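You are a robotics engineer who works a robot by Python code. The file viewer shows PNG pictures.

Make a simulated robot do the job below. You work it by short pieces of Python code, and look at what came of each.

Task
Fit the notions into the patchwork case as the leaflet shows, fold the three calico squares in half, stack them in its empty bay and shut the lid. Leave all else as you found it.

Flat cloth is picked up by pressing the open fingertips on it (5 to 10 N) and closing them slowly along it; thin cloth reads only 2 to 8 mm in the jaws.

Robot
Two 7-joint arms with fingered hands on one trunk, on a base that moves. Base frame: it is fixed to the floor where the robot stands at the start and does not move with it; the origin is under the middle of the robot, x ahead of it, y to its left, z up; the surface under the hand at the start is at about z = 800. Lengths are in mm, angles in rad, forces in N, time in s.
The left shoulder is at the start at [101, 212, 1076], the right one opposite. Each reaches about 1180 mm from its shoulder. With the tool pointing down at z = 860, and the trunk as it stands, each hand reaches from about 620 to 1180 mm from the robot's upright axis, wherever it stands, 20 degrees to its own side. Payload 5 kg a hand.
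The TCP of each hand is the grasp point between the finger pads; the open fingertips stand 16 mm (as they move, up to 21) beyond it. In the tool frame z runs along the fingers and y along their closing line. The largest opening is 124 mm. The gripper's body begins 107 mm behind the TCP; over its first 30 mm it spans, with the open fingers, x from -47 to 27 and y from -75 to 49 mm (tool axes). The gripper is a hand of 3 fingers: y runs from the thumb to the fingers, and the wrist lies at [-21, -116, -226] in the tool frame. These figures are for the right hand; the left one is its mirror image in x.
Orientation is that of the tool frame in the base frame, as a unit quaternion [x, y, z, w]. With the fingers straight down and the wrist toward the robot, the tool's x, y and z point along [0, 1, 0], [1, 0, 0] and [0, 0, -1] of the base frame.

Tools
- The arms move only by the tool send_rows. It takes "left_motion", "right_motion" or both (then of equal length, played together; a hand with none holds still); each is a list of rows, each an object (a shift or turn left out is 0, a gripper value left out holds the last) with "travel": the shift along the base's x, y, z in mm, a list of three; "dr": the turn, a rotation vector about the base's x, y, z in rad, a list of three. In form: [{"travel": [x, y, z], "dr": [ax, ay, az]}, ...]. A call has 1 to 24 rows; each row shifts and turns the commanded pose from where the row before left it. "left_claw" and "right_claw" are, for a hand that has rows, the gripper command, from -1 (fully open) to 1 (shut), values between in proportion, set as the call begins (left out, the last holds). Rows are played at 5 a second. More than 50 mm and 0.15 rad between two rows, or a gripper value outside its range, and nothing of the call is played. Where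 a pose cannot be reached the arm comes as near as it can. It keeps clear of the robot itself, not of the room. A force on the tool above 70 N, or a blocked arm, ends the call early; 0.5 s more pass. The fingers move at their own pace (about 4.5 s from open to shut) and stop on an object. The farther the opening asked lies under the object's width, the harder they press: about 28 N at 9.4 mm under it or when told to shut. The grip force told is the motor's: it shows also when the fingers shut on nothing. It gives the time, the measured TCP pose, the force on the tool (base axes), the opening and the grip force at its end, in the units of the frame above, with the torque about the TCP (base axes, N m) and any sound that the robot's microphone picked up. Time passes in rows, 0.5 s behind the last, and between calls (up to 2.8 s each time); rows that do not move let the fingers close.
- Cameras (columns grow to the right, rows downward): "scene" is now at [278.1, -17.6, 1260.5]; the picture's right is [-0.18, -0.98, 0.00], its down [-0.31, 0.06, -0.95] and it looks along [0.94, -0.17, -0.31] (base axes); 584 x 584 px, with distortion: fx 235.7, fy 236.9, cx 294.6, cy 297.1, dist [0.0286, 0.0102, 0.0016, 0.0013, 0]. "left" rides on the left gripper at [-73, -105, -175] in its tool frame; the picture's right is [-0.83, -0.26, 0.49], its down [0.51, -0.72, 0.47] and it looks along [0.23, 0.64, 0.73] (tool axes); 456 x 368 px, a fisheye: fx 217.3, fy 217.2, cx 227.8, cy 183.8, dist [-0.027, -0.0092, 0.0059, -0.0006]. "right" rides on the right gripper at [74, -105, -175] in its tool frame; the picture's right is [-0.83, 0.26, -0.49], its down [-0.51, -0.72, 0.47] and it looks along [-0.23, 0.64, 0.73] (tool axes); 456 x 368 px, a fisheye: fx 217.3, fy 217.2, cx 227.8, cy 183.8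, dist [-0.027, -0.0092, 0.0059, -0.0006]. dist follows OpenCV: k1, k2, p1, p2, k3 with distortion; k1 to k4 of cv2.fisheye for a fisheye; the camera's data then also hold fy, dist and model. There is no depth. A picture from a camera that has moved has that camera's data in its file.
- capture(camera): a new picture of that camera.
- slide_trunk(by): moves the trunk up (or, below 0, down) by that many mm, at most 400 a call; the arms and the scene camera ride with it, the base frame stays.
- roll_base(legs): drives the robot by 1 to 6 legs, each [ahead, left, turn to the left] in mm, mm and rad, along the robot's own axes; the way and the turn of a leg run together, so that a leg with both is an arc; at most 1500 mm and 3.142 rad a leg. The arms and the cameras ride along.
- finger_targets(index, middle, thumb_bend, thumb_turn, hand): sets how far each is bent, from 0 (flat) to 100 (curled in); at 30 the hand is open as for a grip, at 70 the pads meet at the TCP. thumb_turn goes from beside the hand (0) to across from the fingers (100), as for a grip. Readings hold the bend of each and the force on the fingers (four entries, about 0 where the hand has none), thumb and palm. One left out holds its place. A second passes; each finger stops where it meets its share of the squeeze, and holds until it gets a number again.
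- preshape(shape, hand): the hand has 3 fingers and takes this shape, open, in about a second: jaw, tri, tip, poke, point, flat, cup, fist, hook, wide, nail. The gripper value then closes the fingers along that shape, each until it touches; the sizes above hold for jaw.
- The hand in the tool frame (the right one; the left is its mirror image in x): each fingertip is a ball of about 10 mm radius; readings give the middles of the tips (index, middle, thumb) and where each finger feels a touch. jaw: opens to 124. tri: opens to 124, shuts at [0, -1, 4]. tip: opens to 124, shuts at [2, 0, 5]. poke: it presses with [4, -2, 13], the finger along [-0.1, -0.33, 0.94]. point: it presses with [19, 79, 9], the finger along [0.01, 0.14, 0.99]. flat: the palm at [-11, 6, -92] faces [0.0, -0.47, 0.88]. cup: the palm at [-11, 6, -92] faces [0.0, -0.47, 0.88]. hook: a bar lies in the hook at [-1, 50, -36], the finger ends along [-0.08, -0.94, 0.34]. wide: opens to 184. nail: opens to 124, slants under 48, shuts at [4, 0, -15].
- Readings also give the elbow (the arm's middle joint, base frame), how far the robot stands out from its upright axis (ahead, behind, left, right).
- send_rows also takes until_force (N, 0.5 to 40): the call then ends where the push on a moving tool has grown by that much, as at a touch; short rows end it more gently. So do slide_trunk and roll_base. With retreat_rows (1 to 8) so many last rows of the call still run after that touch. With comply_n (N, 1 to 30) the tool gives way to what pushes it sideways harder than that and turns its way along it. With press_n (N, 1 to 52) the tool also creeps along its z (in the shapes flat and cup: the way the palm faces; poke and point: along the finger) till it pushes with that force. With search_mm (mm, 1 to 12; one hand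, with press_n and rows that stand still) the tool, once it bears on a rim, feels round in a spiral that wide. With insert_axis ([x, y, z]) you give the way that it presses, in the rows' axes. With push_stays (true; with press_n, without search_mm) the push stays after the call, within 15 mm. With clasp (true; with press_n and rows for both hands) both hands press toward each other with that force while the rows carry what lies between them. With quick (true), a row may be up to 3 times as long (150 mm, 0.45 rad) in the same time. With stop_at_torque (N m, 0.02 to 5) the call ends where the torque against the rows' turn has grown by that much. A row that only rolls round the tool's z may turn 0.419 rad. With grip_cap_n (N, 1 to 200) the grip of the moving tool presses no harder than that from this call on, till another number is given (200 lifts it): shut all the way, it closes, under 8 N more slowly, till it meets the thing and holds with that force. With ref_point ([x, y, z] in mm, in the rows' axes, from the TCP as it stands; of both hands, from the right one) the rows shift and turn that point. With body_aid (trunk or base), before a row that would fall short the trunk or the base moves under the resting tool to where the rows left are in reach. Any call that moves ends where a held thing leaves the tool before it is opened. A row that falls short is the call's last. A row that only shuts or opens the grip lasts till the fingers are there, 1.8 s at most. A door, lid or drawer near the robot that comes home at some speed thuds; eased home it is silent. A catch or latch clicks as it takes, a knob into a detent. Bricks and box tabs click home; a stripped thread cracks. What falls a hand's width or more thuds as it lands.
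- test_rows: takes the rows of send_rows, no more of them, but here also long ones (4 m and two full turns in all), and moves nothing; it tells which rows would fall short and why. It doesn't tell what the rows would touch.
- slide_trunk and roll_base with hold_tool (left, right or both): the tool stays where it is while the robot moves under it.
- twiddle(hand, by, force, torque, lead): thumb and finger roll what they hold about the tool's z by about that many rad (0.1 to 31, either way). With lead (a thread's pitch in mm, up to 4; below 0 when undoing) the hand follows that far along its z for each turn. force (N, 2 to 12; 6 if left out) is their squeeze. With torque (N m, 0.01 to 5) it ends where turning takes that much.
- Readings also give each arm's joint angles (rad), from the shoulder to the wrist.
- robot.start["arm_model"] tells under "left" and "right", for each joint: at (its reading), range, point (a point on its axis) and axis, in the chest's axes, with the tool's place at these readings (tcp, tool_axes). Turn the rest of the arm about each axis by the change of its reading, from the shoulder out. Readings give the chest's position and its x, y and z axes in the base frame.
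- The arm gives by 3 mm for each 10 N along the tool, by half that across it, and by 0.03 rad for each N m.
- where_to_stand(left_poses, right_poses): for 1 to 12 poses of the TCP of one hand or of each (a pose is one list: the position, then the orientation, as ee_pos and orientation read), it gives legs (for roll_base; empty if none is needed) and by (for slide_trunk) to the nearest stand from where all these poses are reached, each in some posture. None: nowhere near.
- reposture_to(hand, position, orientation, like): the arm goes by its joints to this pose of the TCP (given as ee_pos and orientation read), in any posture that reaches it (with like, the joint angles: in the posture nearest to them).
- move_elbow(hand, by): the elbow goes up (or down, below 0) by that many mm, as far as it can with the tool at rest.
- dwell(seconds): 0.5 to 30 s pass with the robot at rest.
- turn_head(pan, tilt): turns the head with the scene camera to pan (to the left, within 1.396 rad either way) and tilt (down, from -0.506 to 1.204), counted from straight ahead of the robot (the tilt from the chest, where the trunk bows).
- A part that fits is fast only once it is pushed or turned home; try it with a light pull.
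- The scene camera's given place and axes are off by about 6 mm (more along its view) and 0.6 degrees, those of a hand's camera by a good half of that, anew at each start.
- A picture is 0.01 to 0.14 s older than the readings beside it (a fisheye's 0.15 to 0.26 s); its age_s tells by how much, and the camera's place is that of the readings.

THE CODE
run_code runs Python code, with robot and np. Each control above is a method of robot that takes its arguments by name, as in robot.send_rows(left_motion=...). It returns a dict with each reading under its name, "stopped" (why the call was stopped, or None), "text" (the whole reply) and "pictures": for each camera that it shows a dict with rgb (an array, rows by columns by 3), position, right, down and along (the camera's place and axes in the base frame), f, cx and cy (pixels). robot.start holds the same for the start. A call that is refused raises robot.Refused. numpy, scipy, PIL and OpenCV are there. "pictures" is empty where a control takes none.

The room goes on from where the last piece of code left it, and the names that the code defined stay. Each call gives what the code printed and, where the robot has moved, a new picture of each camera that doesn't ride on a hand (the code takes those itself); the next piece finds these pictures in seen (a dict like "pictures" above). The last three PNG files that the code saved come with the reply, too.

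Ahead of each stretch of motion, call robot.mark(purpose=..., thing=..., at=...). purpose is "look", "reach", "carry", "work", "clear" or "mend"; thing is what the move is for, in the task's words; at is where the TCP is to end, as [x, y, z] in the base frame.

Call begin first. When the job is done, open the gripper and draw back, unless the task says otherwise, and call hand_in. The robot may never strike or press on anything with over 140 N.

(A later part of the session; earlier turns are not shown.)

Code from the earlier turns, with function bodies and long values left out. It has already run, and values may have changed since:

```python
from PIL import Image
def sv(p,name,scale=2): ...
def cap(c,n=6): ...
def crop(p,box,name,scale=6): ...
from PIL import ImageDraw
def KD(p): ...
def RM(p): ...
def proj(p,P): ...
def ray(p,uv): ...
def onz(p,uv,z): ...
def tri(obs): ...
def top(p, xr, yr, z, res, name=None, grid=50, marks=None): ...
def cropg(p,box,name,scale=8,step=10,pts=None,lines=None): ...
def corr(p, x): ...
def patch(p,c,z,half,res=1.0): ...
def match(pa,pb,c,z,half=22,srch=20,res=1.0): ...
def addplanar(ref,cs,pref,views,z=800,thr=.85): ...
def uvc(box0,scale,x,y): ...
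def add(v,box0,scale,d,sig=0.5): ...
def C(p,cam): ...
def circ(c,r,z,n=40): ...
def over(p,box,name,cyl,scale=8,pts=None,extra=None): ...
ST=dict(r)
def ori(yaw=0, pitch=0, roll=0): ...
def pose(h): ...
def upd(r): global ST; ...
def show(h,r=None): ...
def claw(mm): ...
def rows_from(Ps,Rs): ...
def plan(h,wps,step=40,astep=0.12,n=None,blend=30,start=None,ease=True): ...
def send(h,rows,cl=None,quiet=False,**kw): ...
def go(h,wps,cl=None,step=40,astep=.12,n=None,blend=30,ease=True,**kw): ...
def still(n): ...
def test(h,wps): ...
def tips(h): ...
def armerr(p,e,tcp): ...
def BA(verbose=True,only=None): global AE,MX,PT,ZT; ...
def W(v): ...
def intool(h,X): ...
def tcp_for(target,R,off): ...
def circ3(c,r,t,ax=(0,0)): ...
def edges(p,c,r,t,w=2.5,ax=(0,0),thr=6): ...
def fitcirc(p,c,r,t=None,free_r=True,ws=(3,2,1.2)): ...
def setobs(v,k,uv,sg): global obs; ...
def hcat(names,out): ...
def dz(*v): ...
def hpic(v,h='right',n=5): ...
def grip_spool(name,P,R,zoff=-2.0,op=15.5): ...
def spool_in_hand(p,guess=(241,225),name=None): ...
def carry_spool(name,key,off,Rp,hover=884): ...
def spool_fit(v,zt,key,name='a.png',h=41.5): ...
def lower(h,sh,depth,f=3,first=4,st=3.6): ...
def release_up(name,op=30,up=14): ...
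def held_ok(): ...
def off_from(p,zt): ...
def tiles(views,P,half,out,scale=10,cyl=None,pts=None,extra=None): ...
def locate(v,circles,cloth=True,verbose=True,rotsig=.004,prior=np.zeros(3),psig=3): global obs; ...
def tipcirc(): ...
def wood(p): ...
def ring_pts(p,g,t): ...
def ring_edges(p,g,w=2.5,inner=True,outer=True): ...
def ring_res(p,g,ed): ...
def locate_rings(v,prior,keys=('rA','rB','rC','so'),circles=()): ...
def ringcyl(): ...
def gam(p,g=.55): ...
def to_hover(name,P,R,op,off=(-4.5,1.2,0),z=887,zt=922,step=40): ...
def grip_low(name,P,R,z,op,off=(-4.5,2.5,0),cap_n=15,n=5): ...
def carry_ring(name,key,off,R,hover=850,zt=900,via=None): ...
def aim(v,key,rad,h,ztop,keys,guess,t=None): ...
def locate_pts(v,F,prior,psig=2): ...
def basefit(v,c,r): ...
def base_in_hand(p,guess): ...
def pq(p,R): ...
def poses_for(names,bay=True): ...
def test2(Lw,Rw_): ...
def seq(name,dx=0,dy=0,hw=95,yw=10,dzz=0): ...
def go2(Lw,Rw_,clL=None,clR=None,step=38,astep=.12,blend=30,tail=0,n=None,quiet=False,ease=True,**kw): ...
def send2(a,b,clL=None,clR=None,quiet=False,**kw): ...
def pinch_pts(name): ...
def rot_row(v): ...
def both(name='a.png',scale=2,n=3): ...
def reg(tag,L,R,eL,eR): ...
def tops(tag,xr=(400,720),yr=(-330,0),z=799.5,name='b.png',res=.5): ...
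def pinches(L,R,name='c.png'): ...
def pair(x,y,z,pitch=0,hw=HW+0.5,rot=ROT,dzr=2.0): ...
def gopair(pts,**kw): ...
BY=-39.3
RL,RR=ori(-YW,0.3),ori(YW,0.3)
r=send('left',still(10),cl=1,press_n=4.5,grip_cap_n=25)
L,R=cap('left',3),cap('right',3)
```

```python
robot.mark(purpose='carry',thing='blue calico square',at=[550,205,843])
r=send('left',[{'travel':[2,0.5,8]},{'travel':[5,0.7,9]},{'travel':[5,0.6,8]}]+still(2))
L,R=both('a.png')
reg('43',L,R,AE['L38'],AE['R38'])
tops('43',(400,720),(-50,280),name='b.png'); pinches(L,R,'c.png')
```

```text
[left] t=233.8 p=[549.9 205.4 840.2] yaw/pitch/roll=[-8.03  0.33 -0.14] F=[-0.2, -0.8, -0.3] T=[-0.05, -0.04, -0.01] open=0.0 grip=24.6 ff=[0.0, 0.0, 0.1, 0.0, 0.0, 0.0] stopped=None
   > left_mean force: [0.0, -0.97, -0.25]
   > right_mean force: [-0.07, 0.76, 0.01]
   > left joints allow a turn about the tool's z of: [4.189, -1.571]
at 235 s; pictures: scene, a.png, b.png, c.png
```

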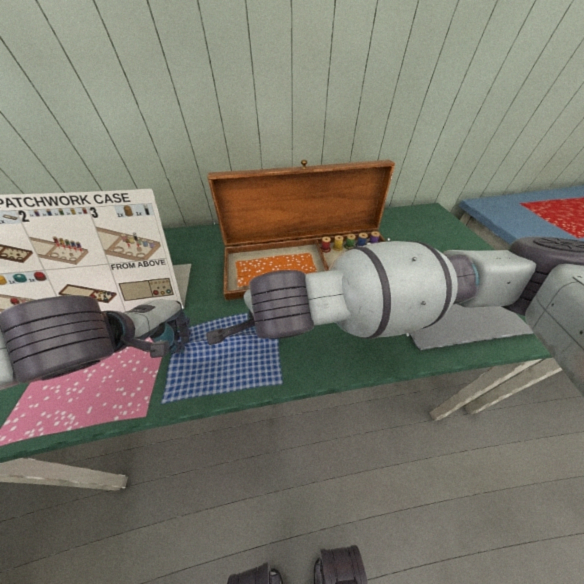

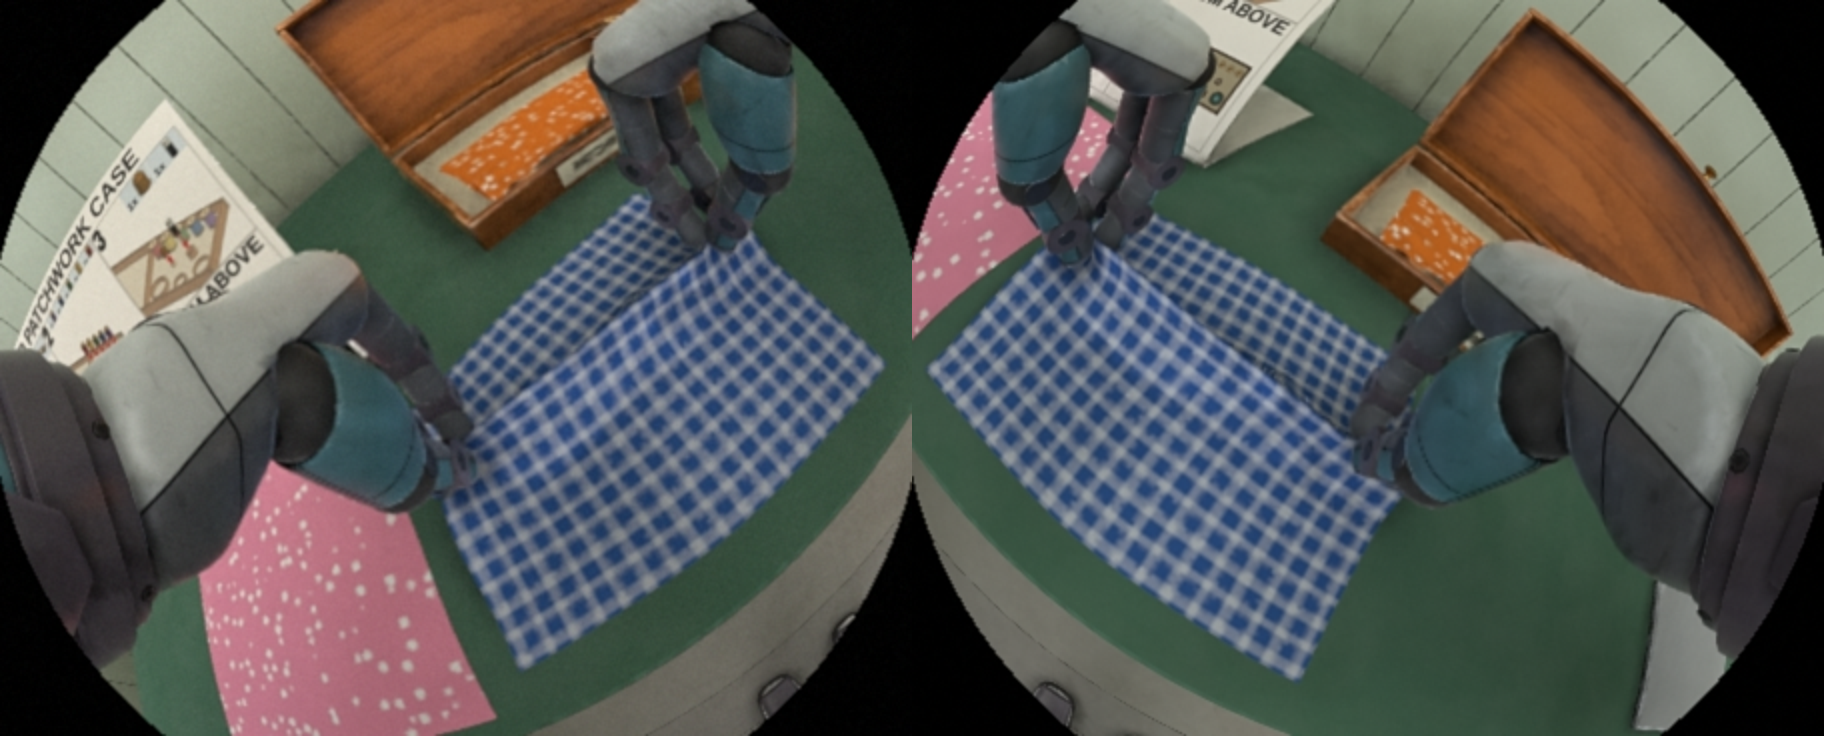

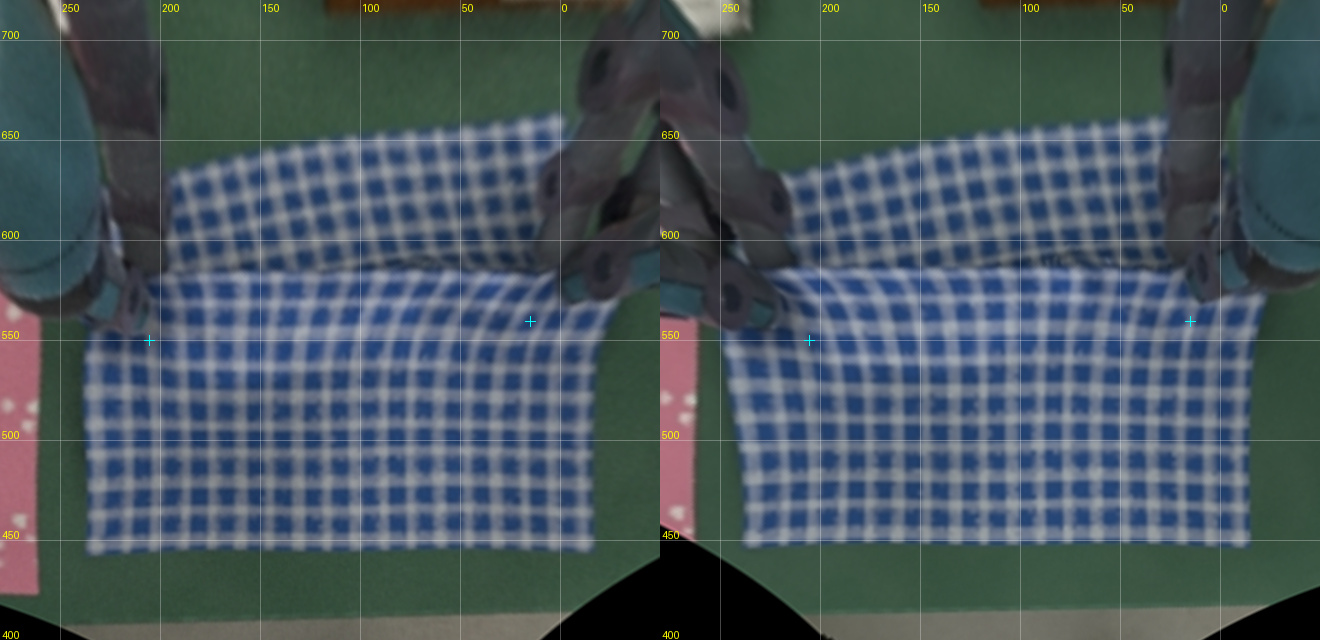

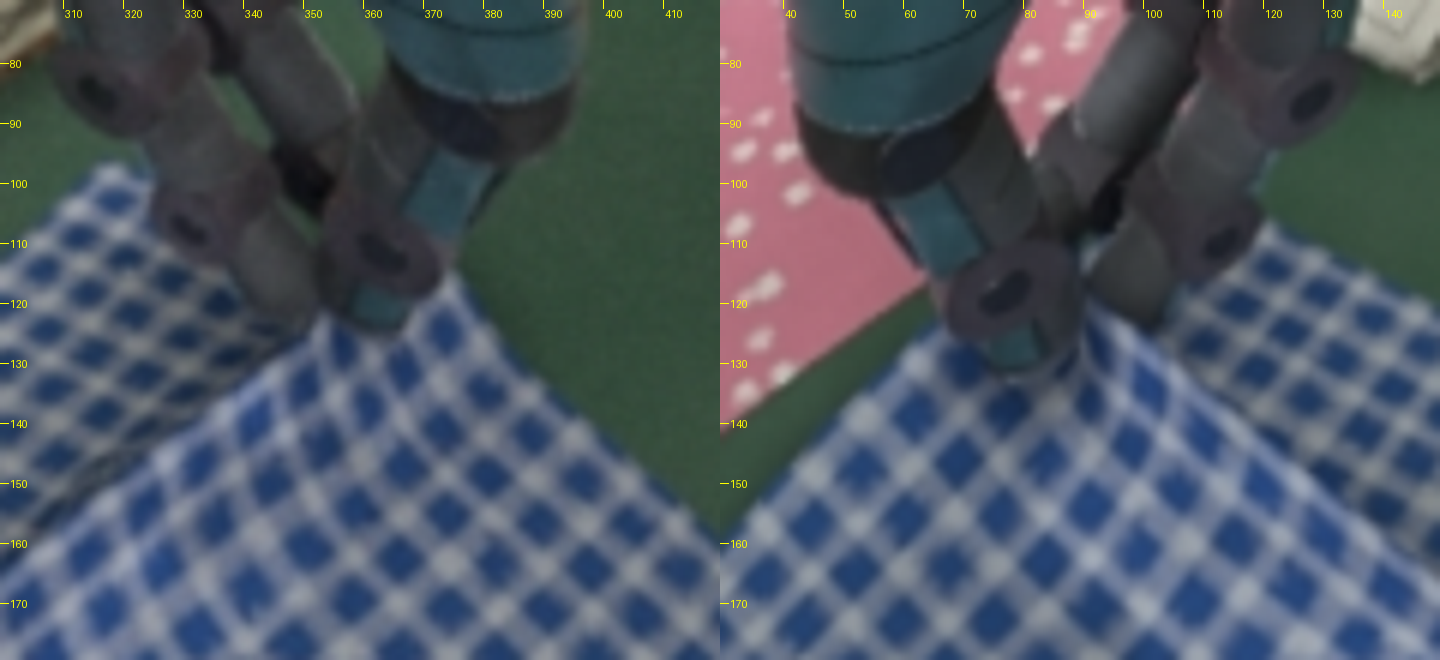

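```python
L,R=both('a.png',n=8); reg('43',L,R,AE['L38'],AE['R38'])
top(W('L43'),(430,680),(-40,260),812,.25,'b.png',marks=[pose('left')[0][:2],pose('right')[0][:2]])
top(W('R43'),(430,680),(-40,260),812,.25,'c.png',marks=[pose('left')[0][:2],pose('right')[0][:2]])
print(tips('left'),tips('right'))
```

```text
[[561.97 196.32 837.29]
 [555.31 221.39 836.18]
 [543.82 205.14 837.07]] [[574.02  25.57 840.21]
 [561.14  -0.31 841.16]
 [559.23  15.88 842.2 ]]
at 241 s; pictures: a.png, b.png, c.png
```

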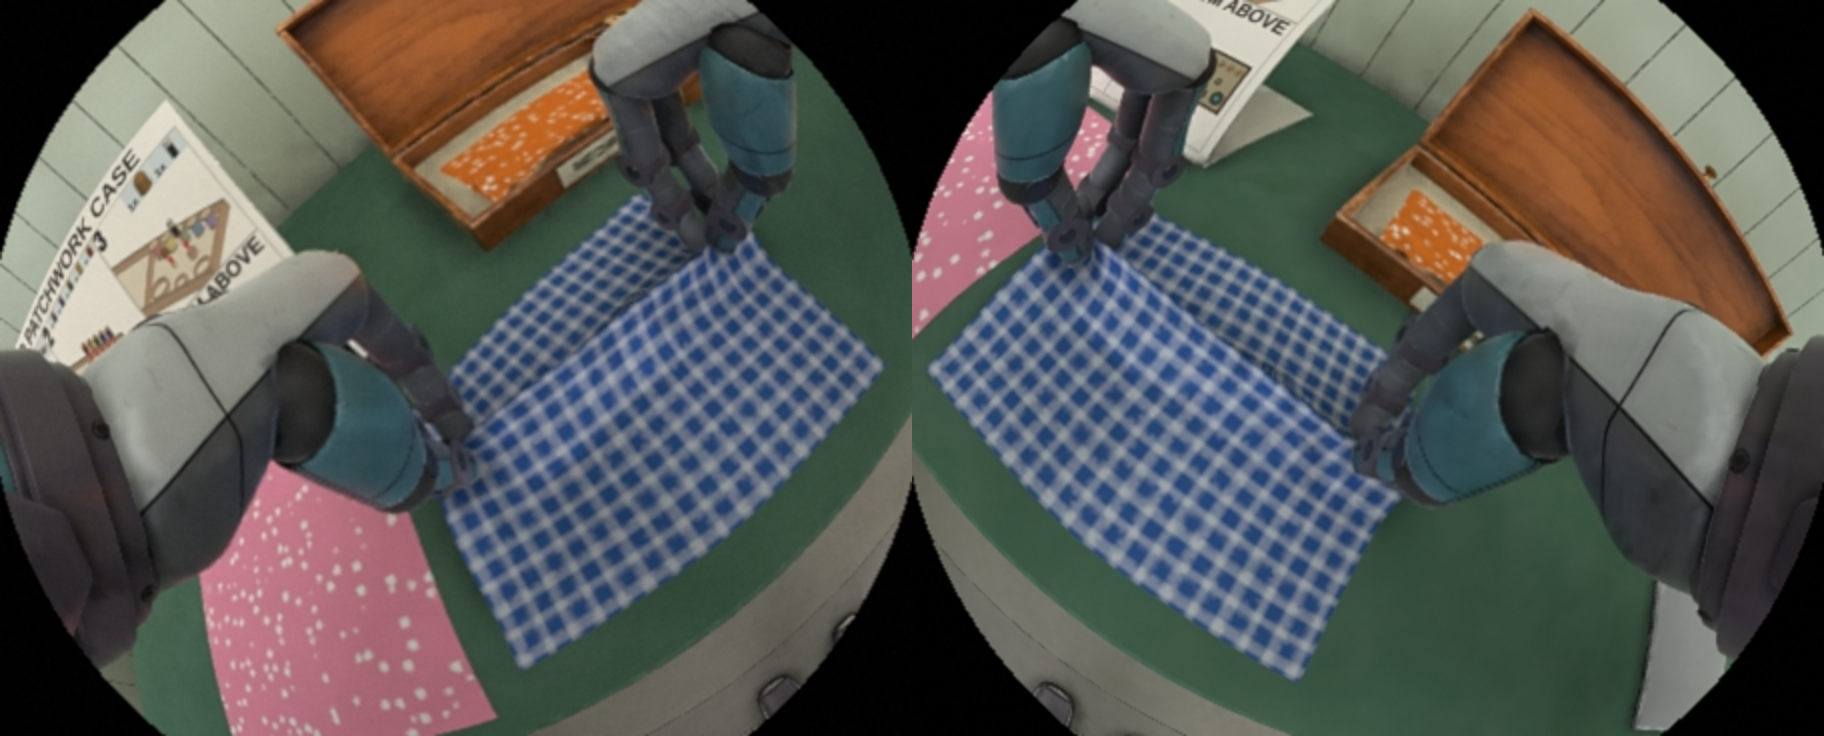

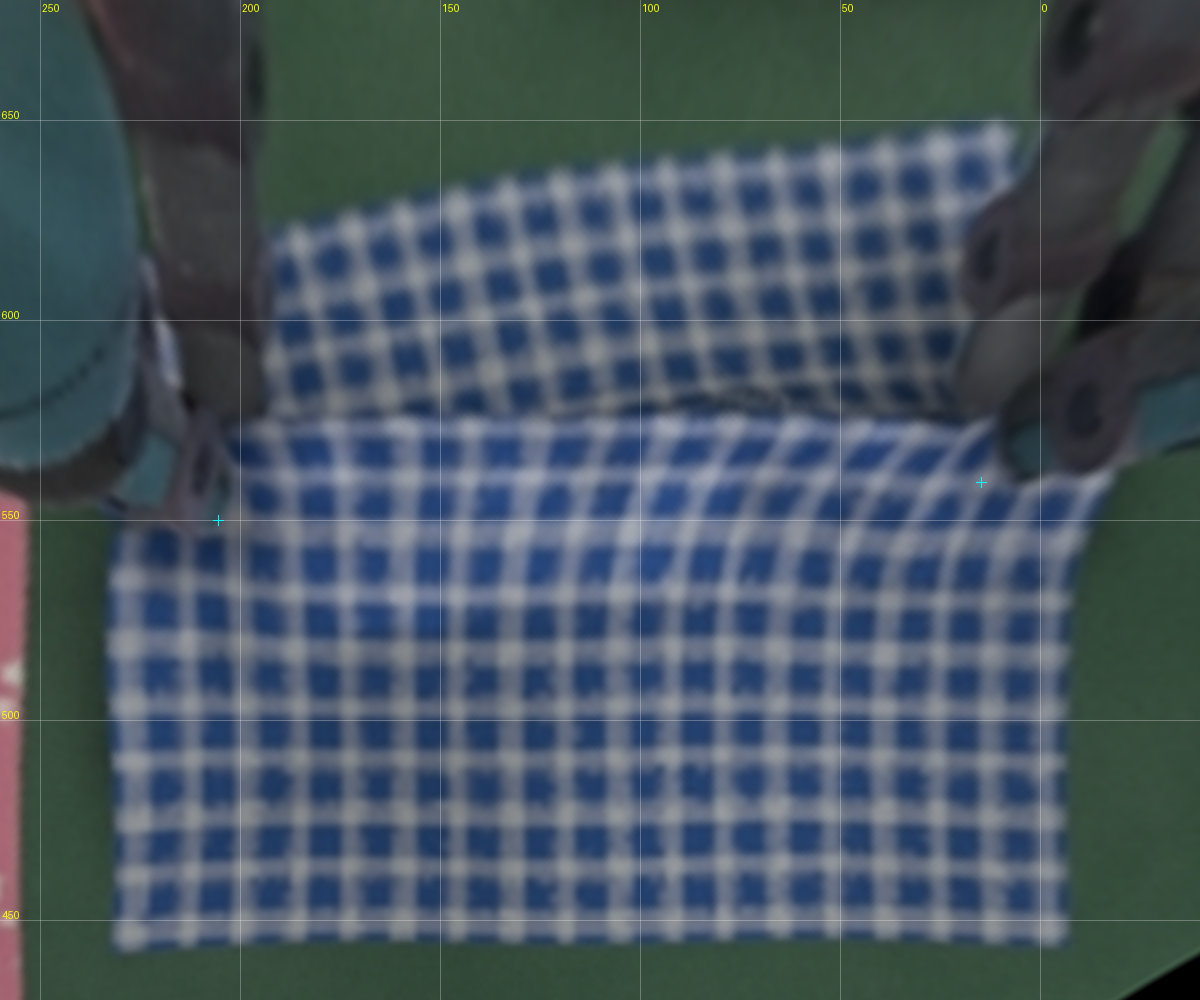

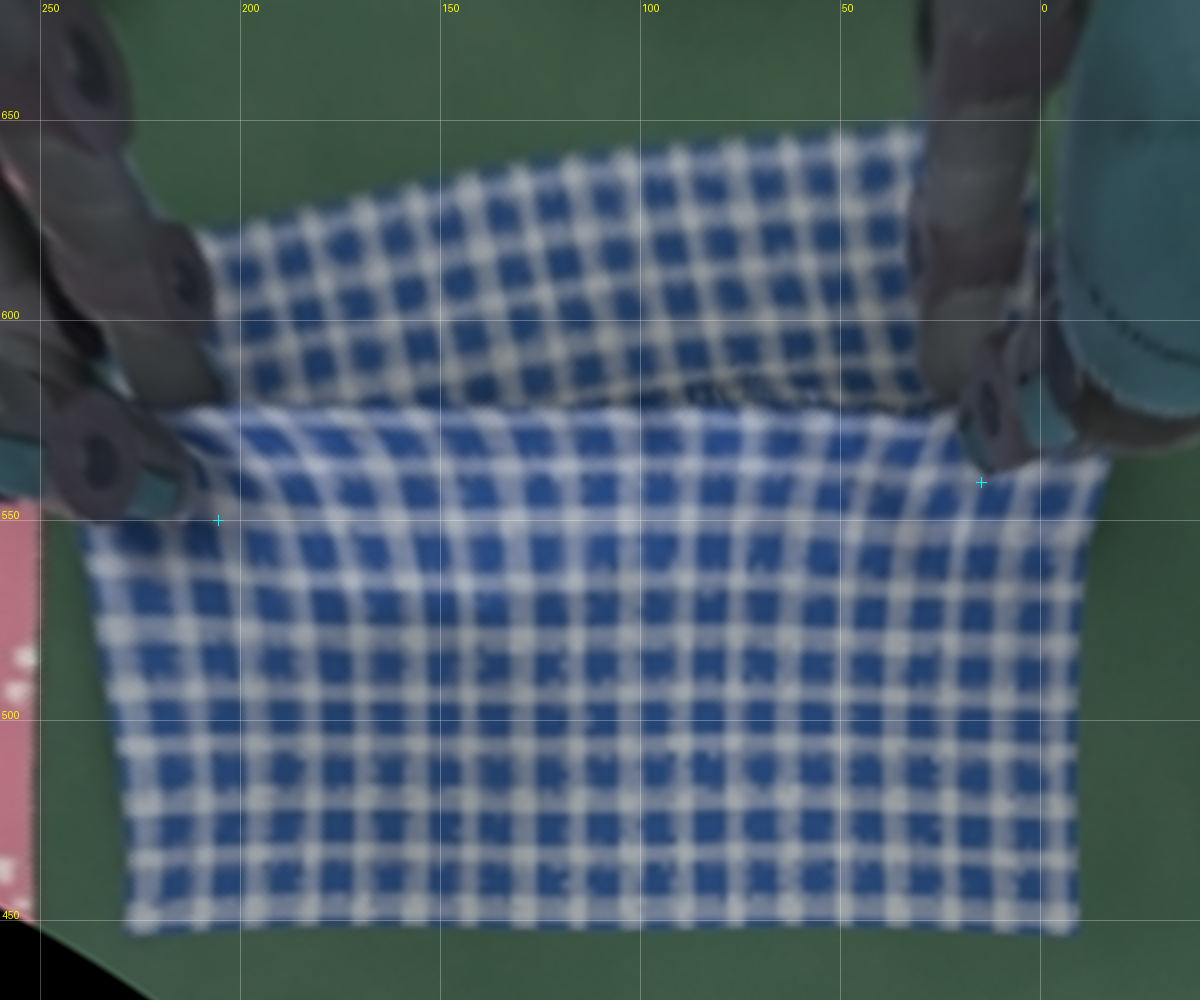

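```python
robot.mark(purpose='work',thing='blue calico square (fold by lifting its middle line)',at=[556,205,968])
print(pair(556,110.5,900,0))
r=gopair([(555,110.5,900,0),(557,108,968,0)],step=24,tail=2)
L,R=both('a.png',n=4); reg('44',L,R,AE['L38'],AE['R38'])
```

```text
(((np.float64(553.6660302726076), 206.0, 900), Rotation.from_matrix(array([[ 0.14,  0.99,  0.  ],
                            [ 0.99, -0.14,  0.  ],
                            [ 0.  ,  0.  , -1.  ]]))), ((np.float64(559.8339697273924), 13.5, 902.0), Rotation.from_matrix(array([[-0.14,  0.99,  0.  ],
                            [ 0.99,  0.14,  0.  ],
                            [ 0.  ,  0.  , -1.  ]]))))
[left] t=243.5 p=[554.2 203.3 968.2] yaw/pitch/roll=[-8.03 -0.11  0.4 ] F=[0.0, -1.4, -0.4] T=[-0.03, -0.01, 0.0] open=0.0 grip=25.1 ff=[0.0, 0.0, 0.1, 0.0, 0.1, 0.1] stopped=None
[right] t=243.5 p=[560.7  11.4 969.1] yaw/pitch/roll=[ 8.11 -0.17 -0.15] F=[0.0, 1.4, 0.0] T=[0.03, -0.01, 0.03] open=0.0 grip=25.2 ff=[0.0, 0.0, 0.0, 0.0, 0.0, 0.0] stopped=None
   > left_mean force: [-0.14, -1.42, -0.39]
   > right_mean force: [-0.25, 1.31, 0.09]
   > left joints allow a turn about the tool's z of: [4.189, -1.92]
   > right joints allow a turn about the tool's z of: [1.396, -4.538]
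elbows [280.8, 648.1, 1141.0] [491.0, -457.7, 1107.0]
at 246 s; pictures: scene, a.png
```

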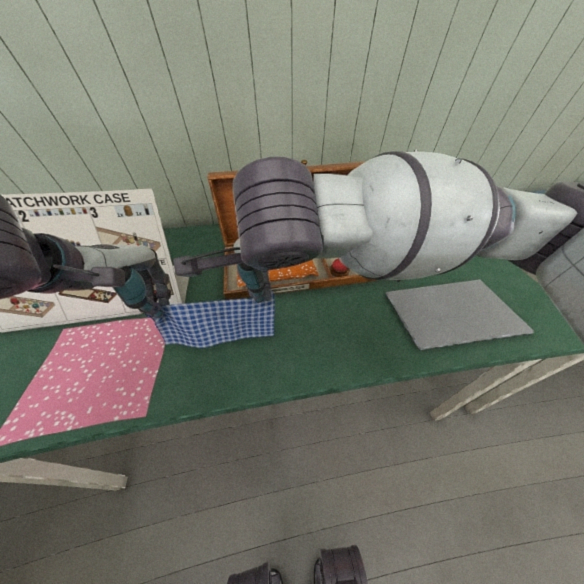

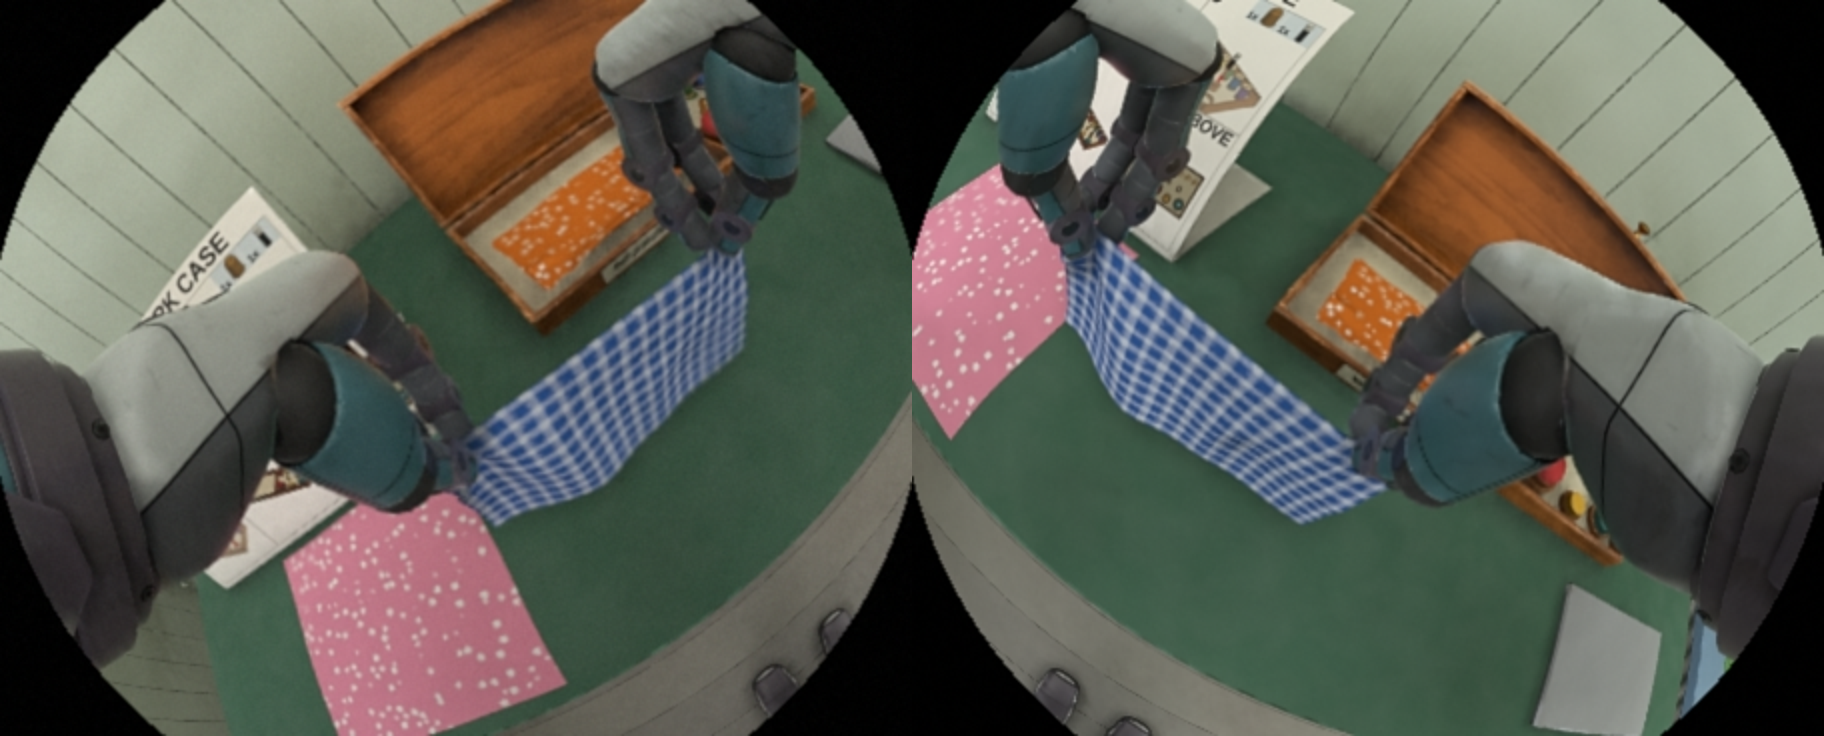

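```python
try:
    print(tri([(W('L44'),(372,173.5)),(W('R44'),(195,261.5))]))
    print(tri([(W('L44'),(248.5,263)),(W('R44'),(77.5,161))]))
    print(tri([(W('L44'),(302,243)),(W('R44'),(106,204))]))
except Exception as e: print(e)
cropg(L,(210,110,400,280),'/tmp/a.bmp',4); cropg(R,(60,110,250,280),'/tmp/b.bmp',4); hcat(['/tmp/a.bmp','/tmp/b.bmp'],'b.png')
cropg(seen['scene'],(130,260,300,370),'c.png',6)
```

```text
(array([559.53,  -6.1 , 821.11]), [array([-0.9, -1.1]), array([-0.8,  1.3])])
(array([566.92, 242.97, 825.64]), [array([-0.5, -0.7]), array([-0.5,  0.7])])
(array([544.93, 154.62, 825.71]), [array([-1.1, -1.5]), array([-1.1,  1.5])])
at 246 s; pictures: b.png, c.png
```

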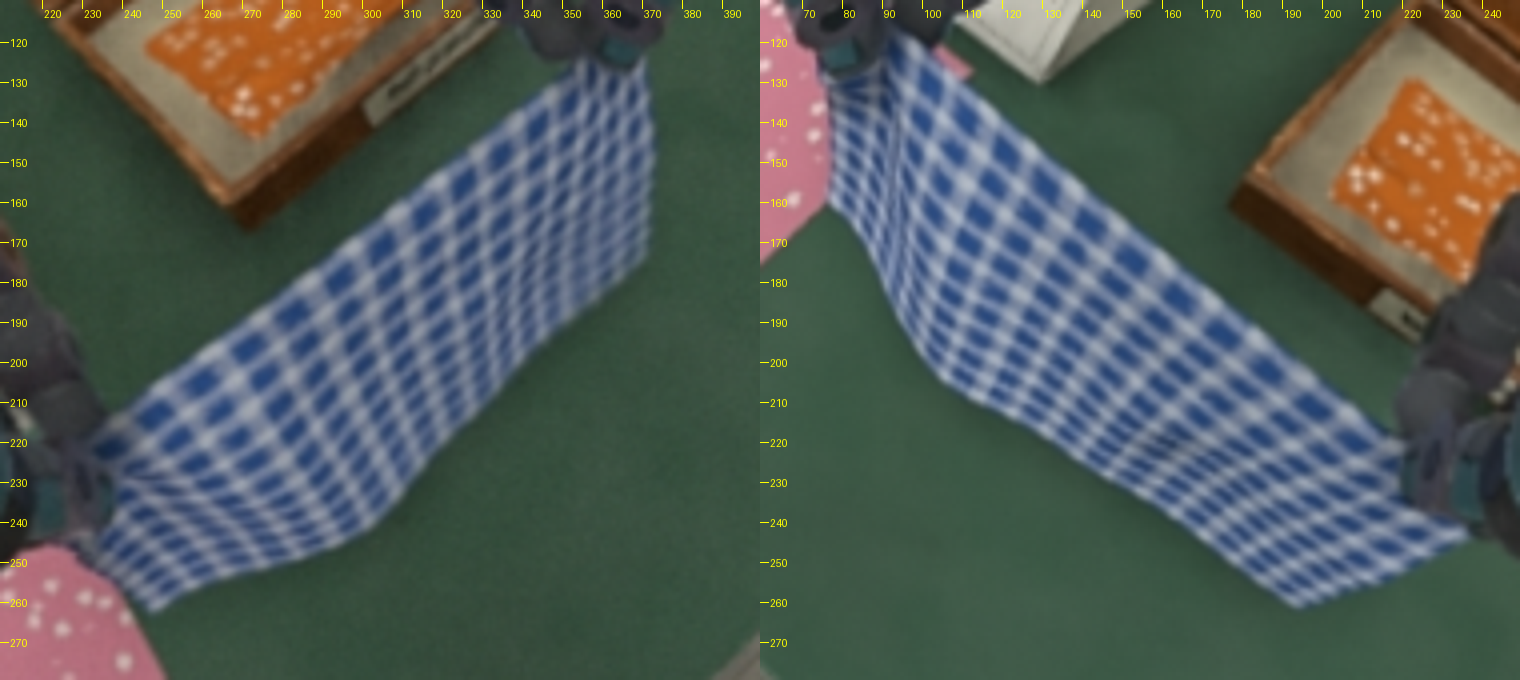

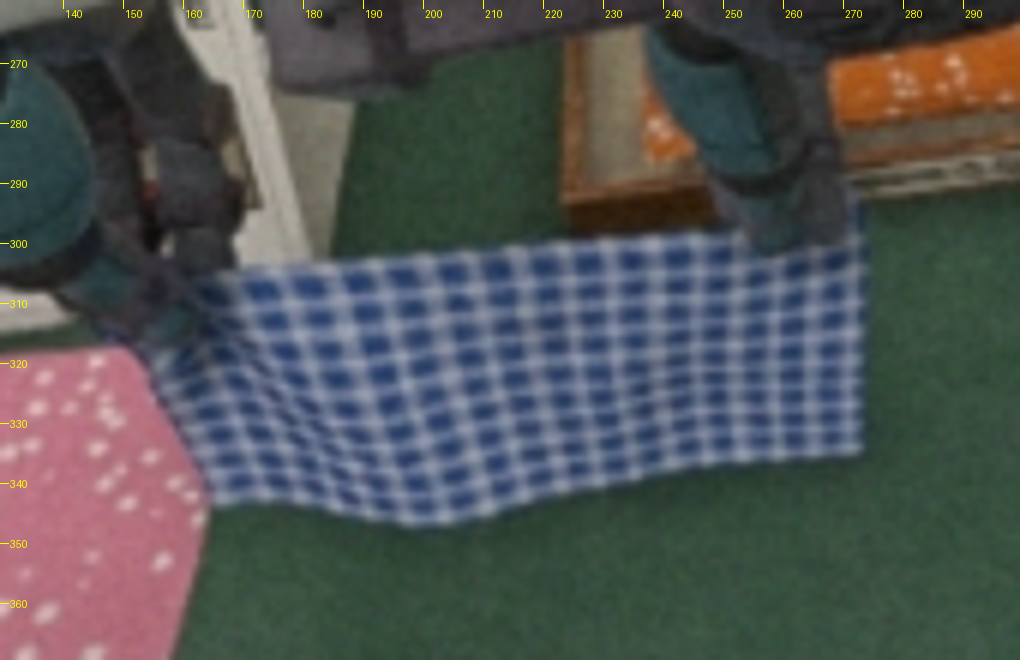

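```python
import cv2
def front(p,x0,yr,zr,res,name,slope=0):
    ys=np.arange(yr[1],yr[0],-res); zs=np.arange(zr[1],zr[0],-res)
    Y,Z=np.meshgrid(ys,zs); X=x0+slope*(Y-np.mean(yr))
    P=np.stack([X,Y,Z],-1).reshape(-1,3)
    uv=np.array(proj(p,P)).reshape(Y.shape+(2,)).astype(np.float32)
    im=cv2.remap(p['rgb'],uv[...,0],uv[...,1],cv2.INTER_CUBIC)
    I=Image.fromarray(im); d=ImageDraw.Draw(I)
    for z in range(int(np.ceil(zr[0]/20)*20),zr[1],20):
        v=(zr[1]-z)/res; d.line([(0,v),(25,v)],fill='yellow'); d.text((27,v-5),str(z),fill='yellow')
    for y in range(int(np.ceil(yr[0]/50)*50),yr[1],50):
        u=(yr[1]-y)/res; d.line([(u,0),(u,15)],fill='yellow'); d.text((u+2,15),str(y),fill='yellow')
    I.save(name)
from PIL import ImageDraw
front(W('L44'),557,(-40,270),(800,990),.3,'a.png',-0.03)
front(W('R44'),557,(-40,270),(800,990),.3,'b.png',-0.03)
S=cap('scene',6)
front(C(S,'s'),557,(-40,270),(800,990),.3,'c.png',-0.03)
```

```text
at 250 s; pictures: a.png, b.png, c.png
```

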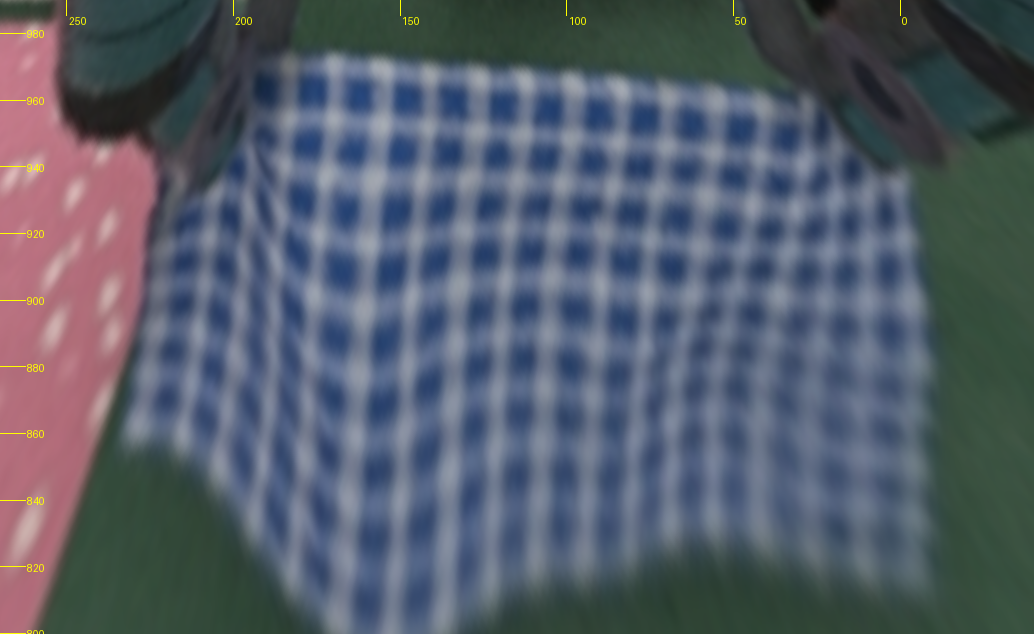

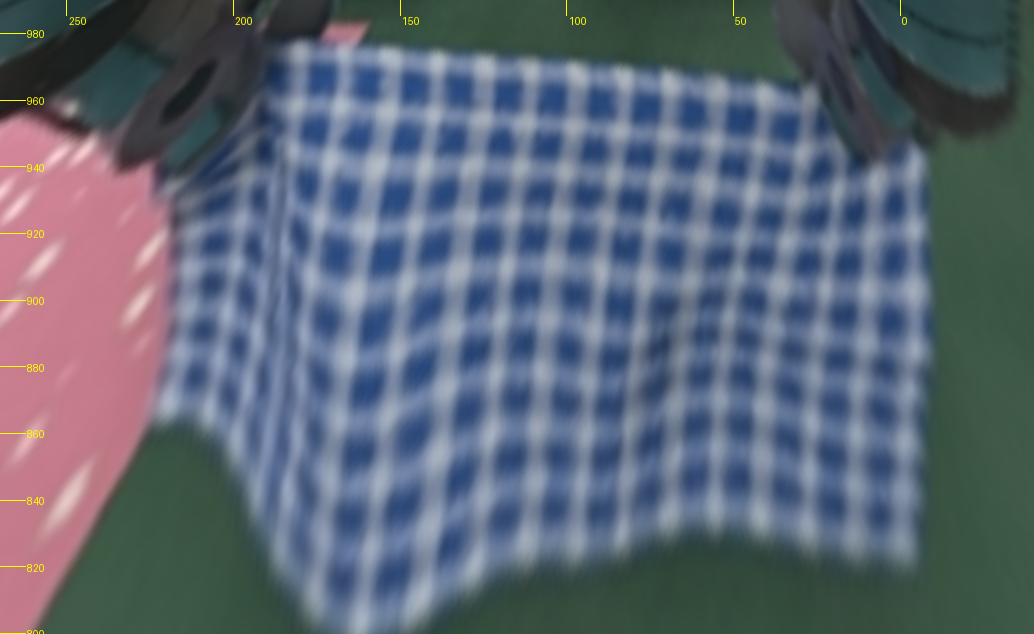

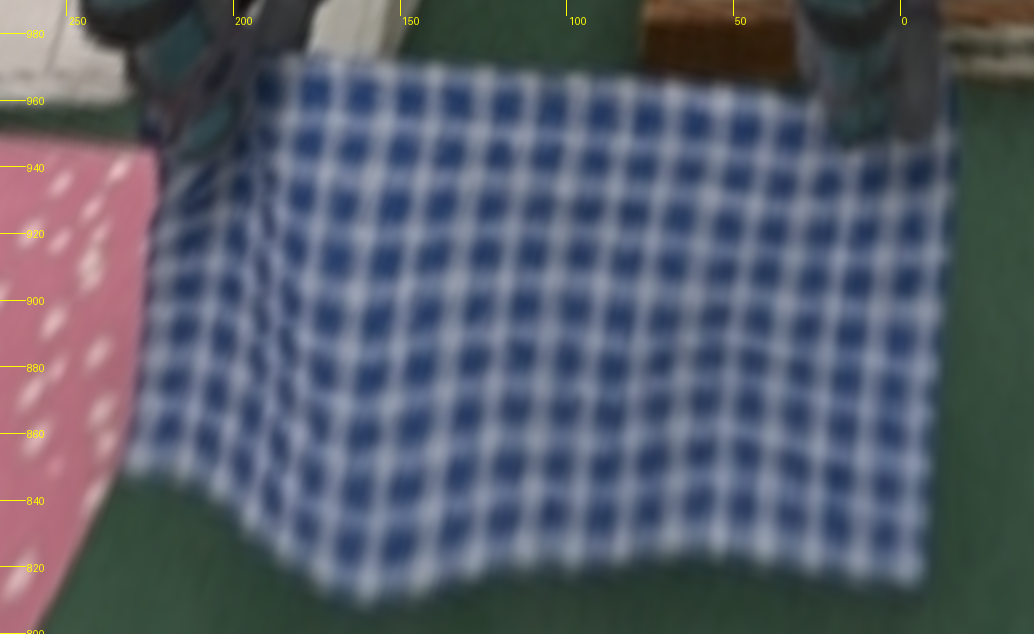

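```python
CAR=[(640,10,990,4),(790,BY,993,11),(889,BY,981,14)]
P=[pair(*p) for p in CAR]
print(test2([p[0] for p in P],[p[1] for p in P]))
robot.mark(purpose='carry',thing='blue calico square',at=[888,56,981])
r=gopair(CAR,step=28,blend=60,tail=3)
L,R=both('a.png',n=3); reg('45',L,R,AE['L38'],AE['R38'])
tops('45',(700,950),(-210,140),812,'c.png',res=.45)
```

```text
every row is in reach
{'stopped': None, 'text': 'every row is in reach\nleft fingertips at the last pose, as now bent (base frame): [[899.0, 47.0, 982.0], [893.0, 72.0, 977.0], [882.0, 56.0, 977.0]]\nright fingertips at the last pose, as now bent (base frame): [[908.0, -126.0, 984.0], [895.0, -152.0, 980.0], [894.0, -136.0, 982.0]]', 'every row is in reach': '', 'left fingertips at the last pose, as now bent (base frame)': [[899.0, 47.0, 982.0], [893.0, 72.0, 977.0], [882.0, 56.0, 977.0]], 'right fingertips at the last pose, as now bent (base frame)': [[908.0, -126.0, 984.0], [895.0, -152.0, 980.0], [894.0, -136.0, 982.0]], 'pictures': {}}
[left] t=257.4 p=[886.6  56.6 981. ] yaw/pitch/roll=[-8.01 14.01  0.  ] F=[0.2, -0.1, -0.4] T=[-0.02, -0.03, 0.0] open=0.0 grip=25.3 ff=[0.0, 0.2, 0.0, 0.0, 0.1, 0.0] stopped=None
[right] t=257.4 p=[ 892.9 -136.8  983.7] yaw/pitch/roll=[ 7.98 14.43  0.22] F=[-0.1, -0.2, 0.0] T=[0.01, -0.01, 0.03] open=0.0 grip=2.5 ff=[0.2, 0.0, 0.0, 0.1, 0.0, 0.1] stopped=None
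   > left_mean force: [0.17, -0.07, -0.36]
   > right_mean force: [-0.02, -0.06, 0.09]
   > left joints allow a turn about the tool's z of: [3.491, -2.269]
   > right joints allow a turn about the tool's z of: [2.269, -3.491]
elbows [485.1, 468.0, 1111.1] [448.0, -517.2, 1101.9]
at 259 s; pictures: scene, a.png, c.png
```

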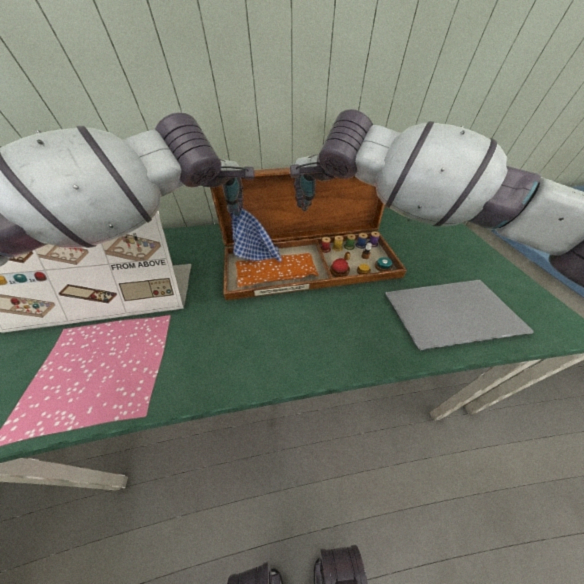

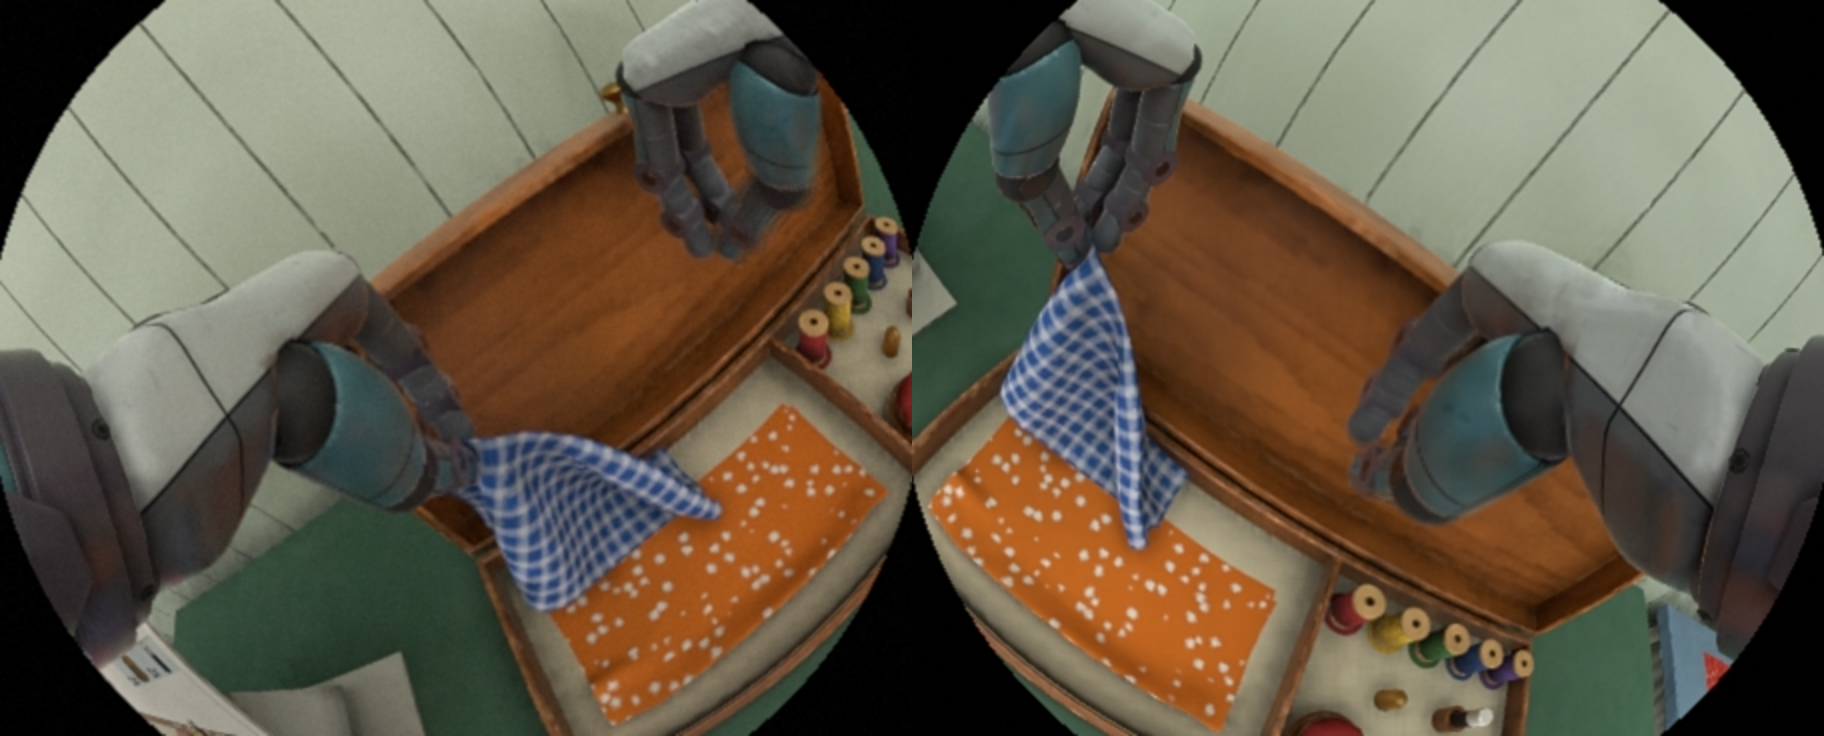

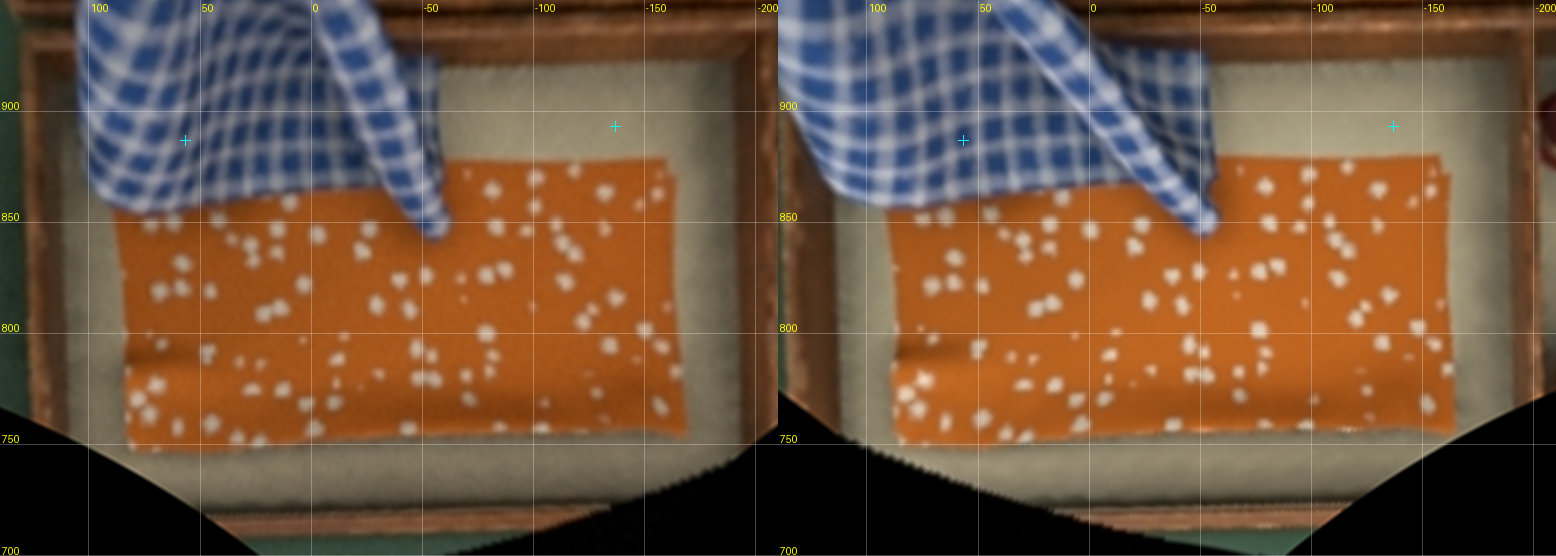

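```python
print(r['text'])
L,R=both('a.png',n=8); reg('45',L,R,AE['L38'],AE['R38'])
S=cap('scene',8)
cropg(L,(220,200,380,320),'/tmp/a.bmp',6); cropg(R,(30,115,160,285),'/tmp/b.bmp',6); hcat(['/tmp/a.bmp','/tmp/b.bmp'],'b.png')
cropg(S,(210,180,330,300),'c.png',8)
print(tips('left'),tips('right'))
```

```text
t: 257.4
left_ee_pos: [886.6, 56.6, 981.0]
left_orientation: [0.749, 0.651, 0.08, 0.092]
left_wrist_force: [0.2, -0.1, -0.4]
left_mean force: [0.17, -0.07, -0.36]
left_ft_torque: [-0.02, -0.03, 0.0]
left_opening: 0.0
left_grip_force: 25.3
left_shape: jaw
left_bend: [70.0, 71.0, 70.0, 100.0]
left_finger forces: [0.0, 0.2, 0.0, 0.0, 0.1, 0.0]
left_fingertips: [[-7.3, 13.2, 3.0], [16.6, 3.1, 4.0], [-1.1, -6.0, 3.1]]
left_joint angles: [1.953, 0.637, -1.339, 1.737, 0.719, -1.199, 1.023]
left_elbow: [485.1, 468.0, 1111.1]
right_ee_pos: [892.9, -136.8, 983.7]
right_orientation: [0.651, 0.749, 0.096, 0.081]
right_wrist_force: [-0.1, -0.2, 0.0]
right_mean force: [-0.02, -0.06, 0.09]
right_ft_torque: [0.01, -0.01, 0.03]
right_opening: 0.0
right_grip_force: 2.5
right_shape: jaw
right_bend: [67.0, 73.0, 73.0, 100.0]
right_finger forces: [0.2, 0.0, 0.0, 0.1, 0.0, 0.1]
right_fingertips: [[9.9, 15.3, 3.7], [-15.4, -1.2, 1.2], [-0.2, 3.2, 0.0]]
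right_joint angles: [1.906, 0.761, -1.269, 1.749, 0.764, -1.133, 0.911]
right_elbow: [448.0, -517.2, 1101.9]
left joints allow a turn about the tool's z of: [3.491, -2.269]
right joints allow a turn about the tool's z of: [2.269, -3.491]
trunk travel left (down, up): [-365.0, 199.0]
robot x, y, heading: [-4.1, -2.4, 0.001]
stands out: [940.0, 280.0, 560.0, 610.0]
chest position: [67.0, 0.1, 1182.1]
chest axes: [[0.8503, 0.0001, -0.5262], [0.0, 1.0, 0.0], [0.5262, 0.0, 0.8503]]
head pan, tilt: [-0.15, 0.85]
[[898.98  47.49 981.28]
 [892.85  72.48 977.87]
 [881.43  56.22 976.54]] [[ 907.1  -124.8   983.96]
 [ 894.2  -152.16  982.18]
 [ 896.   -136.57  984.5 ]]
at 268 s; pictures: a.png, b.png, c.png
```

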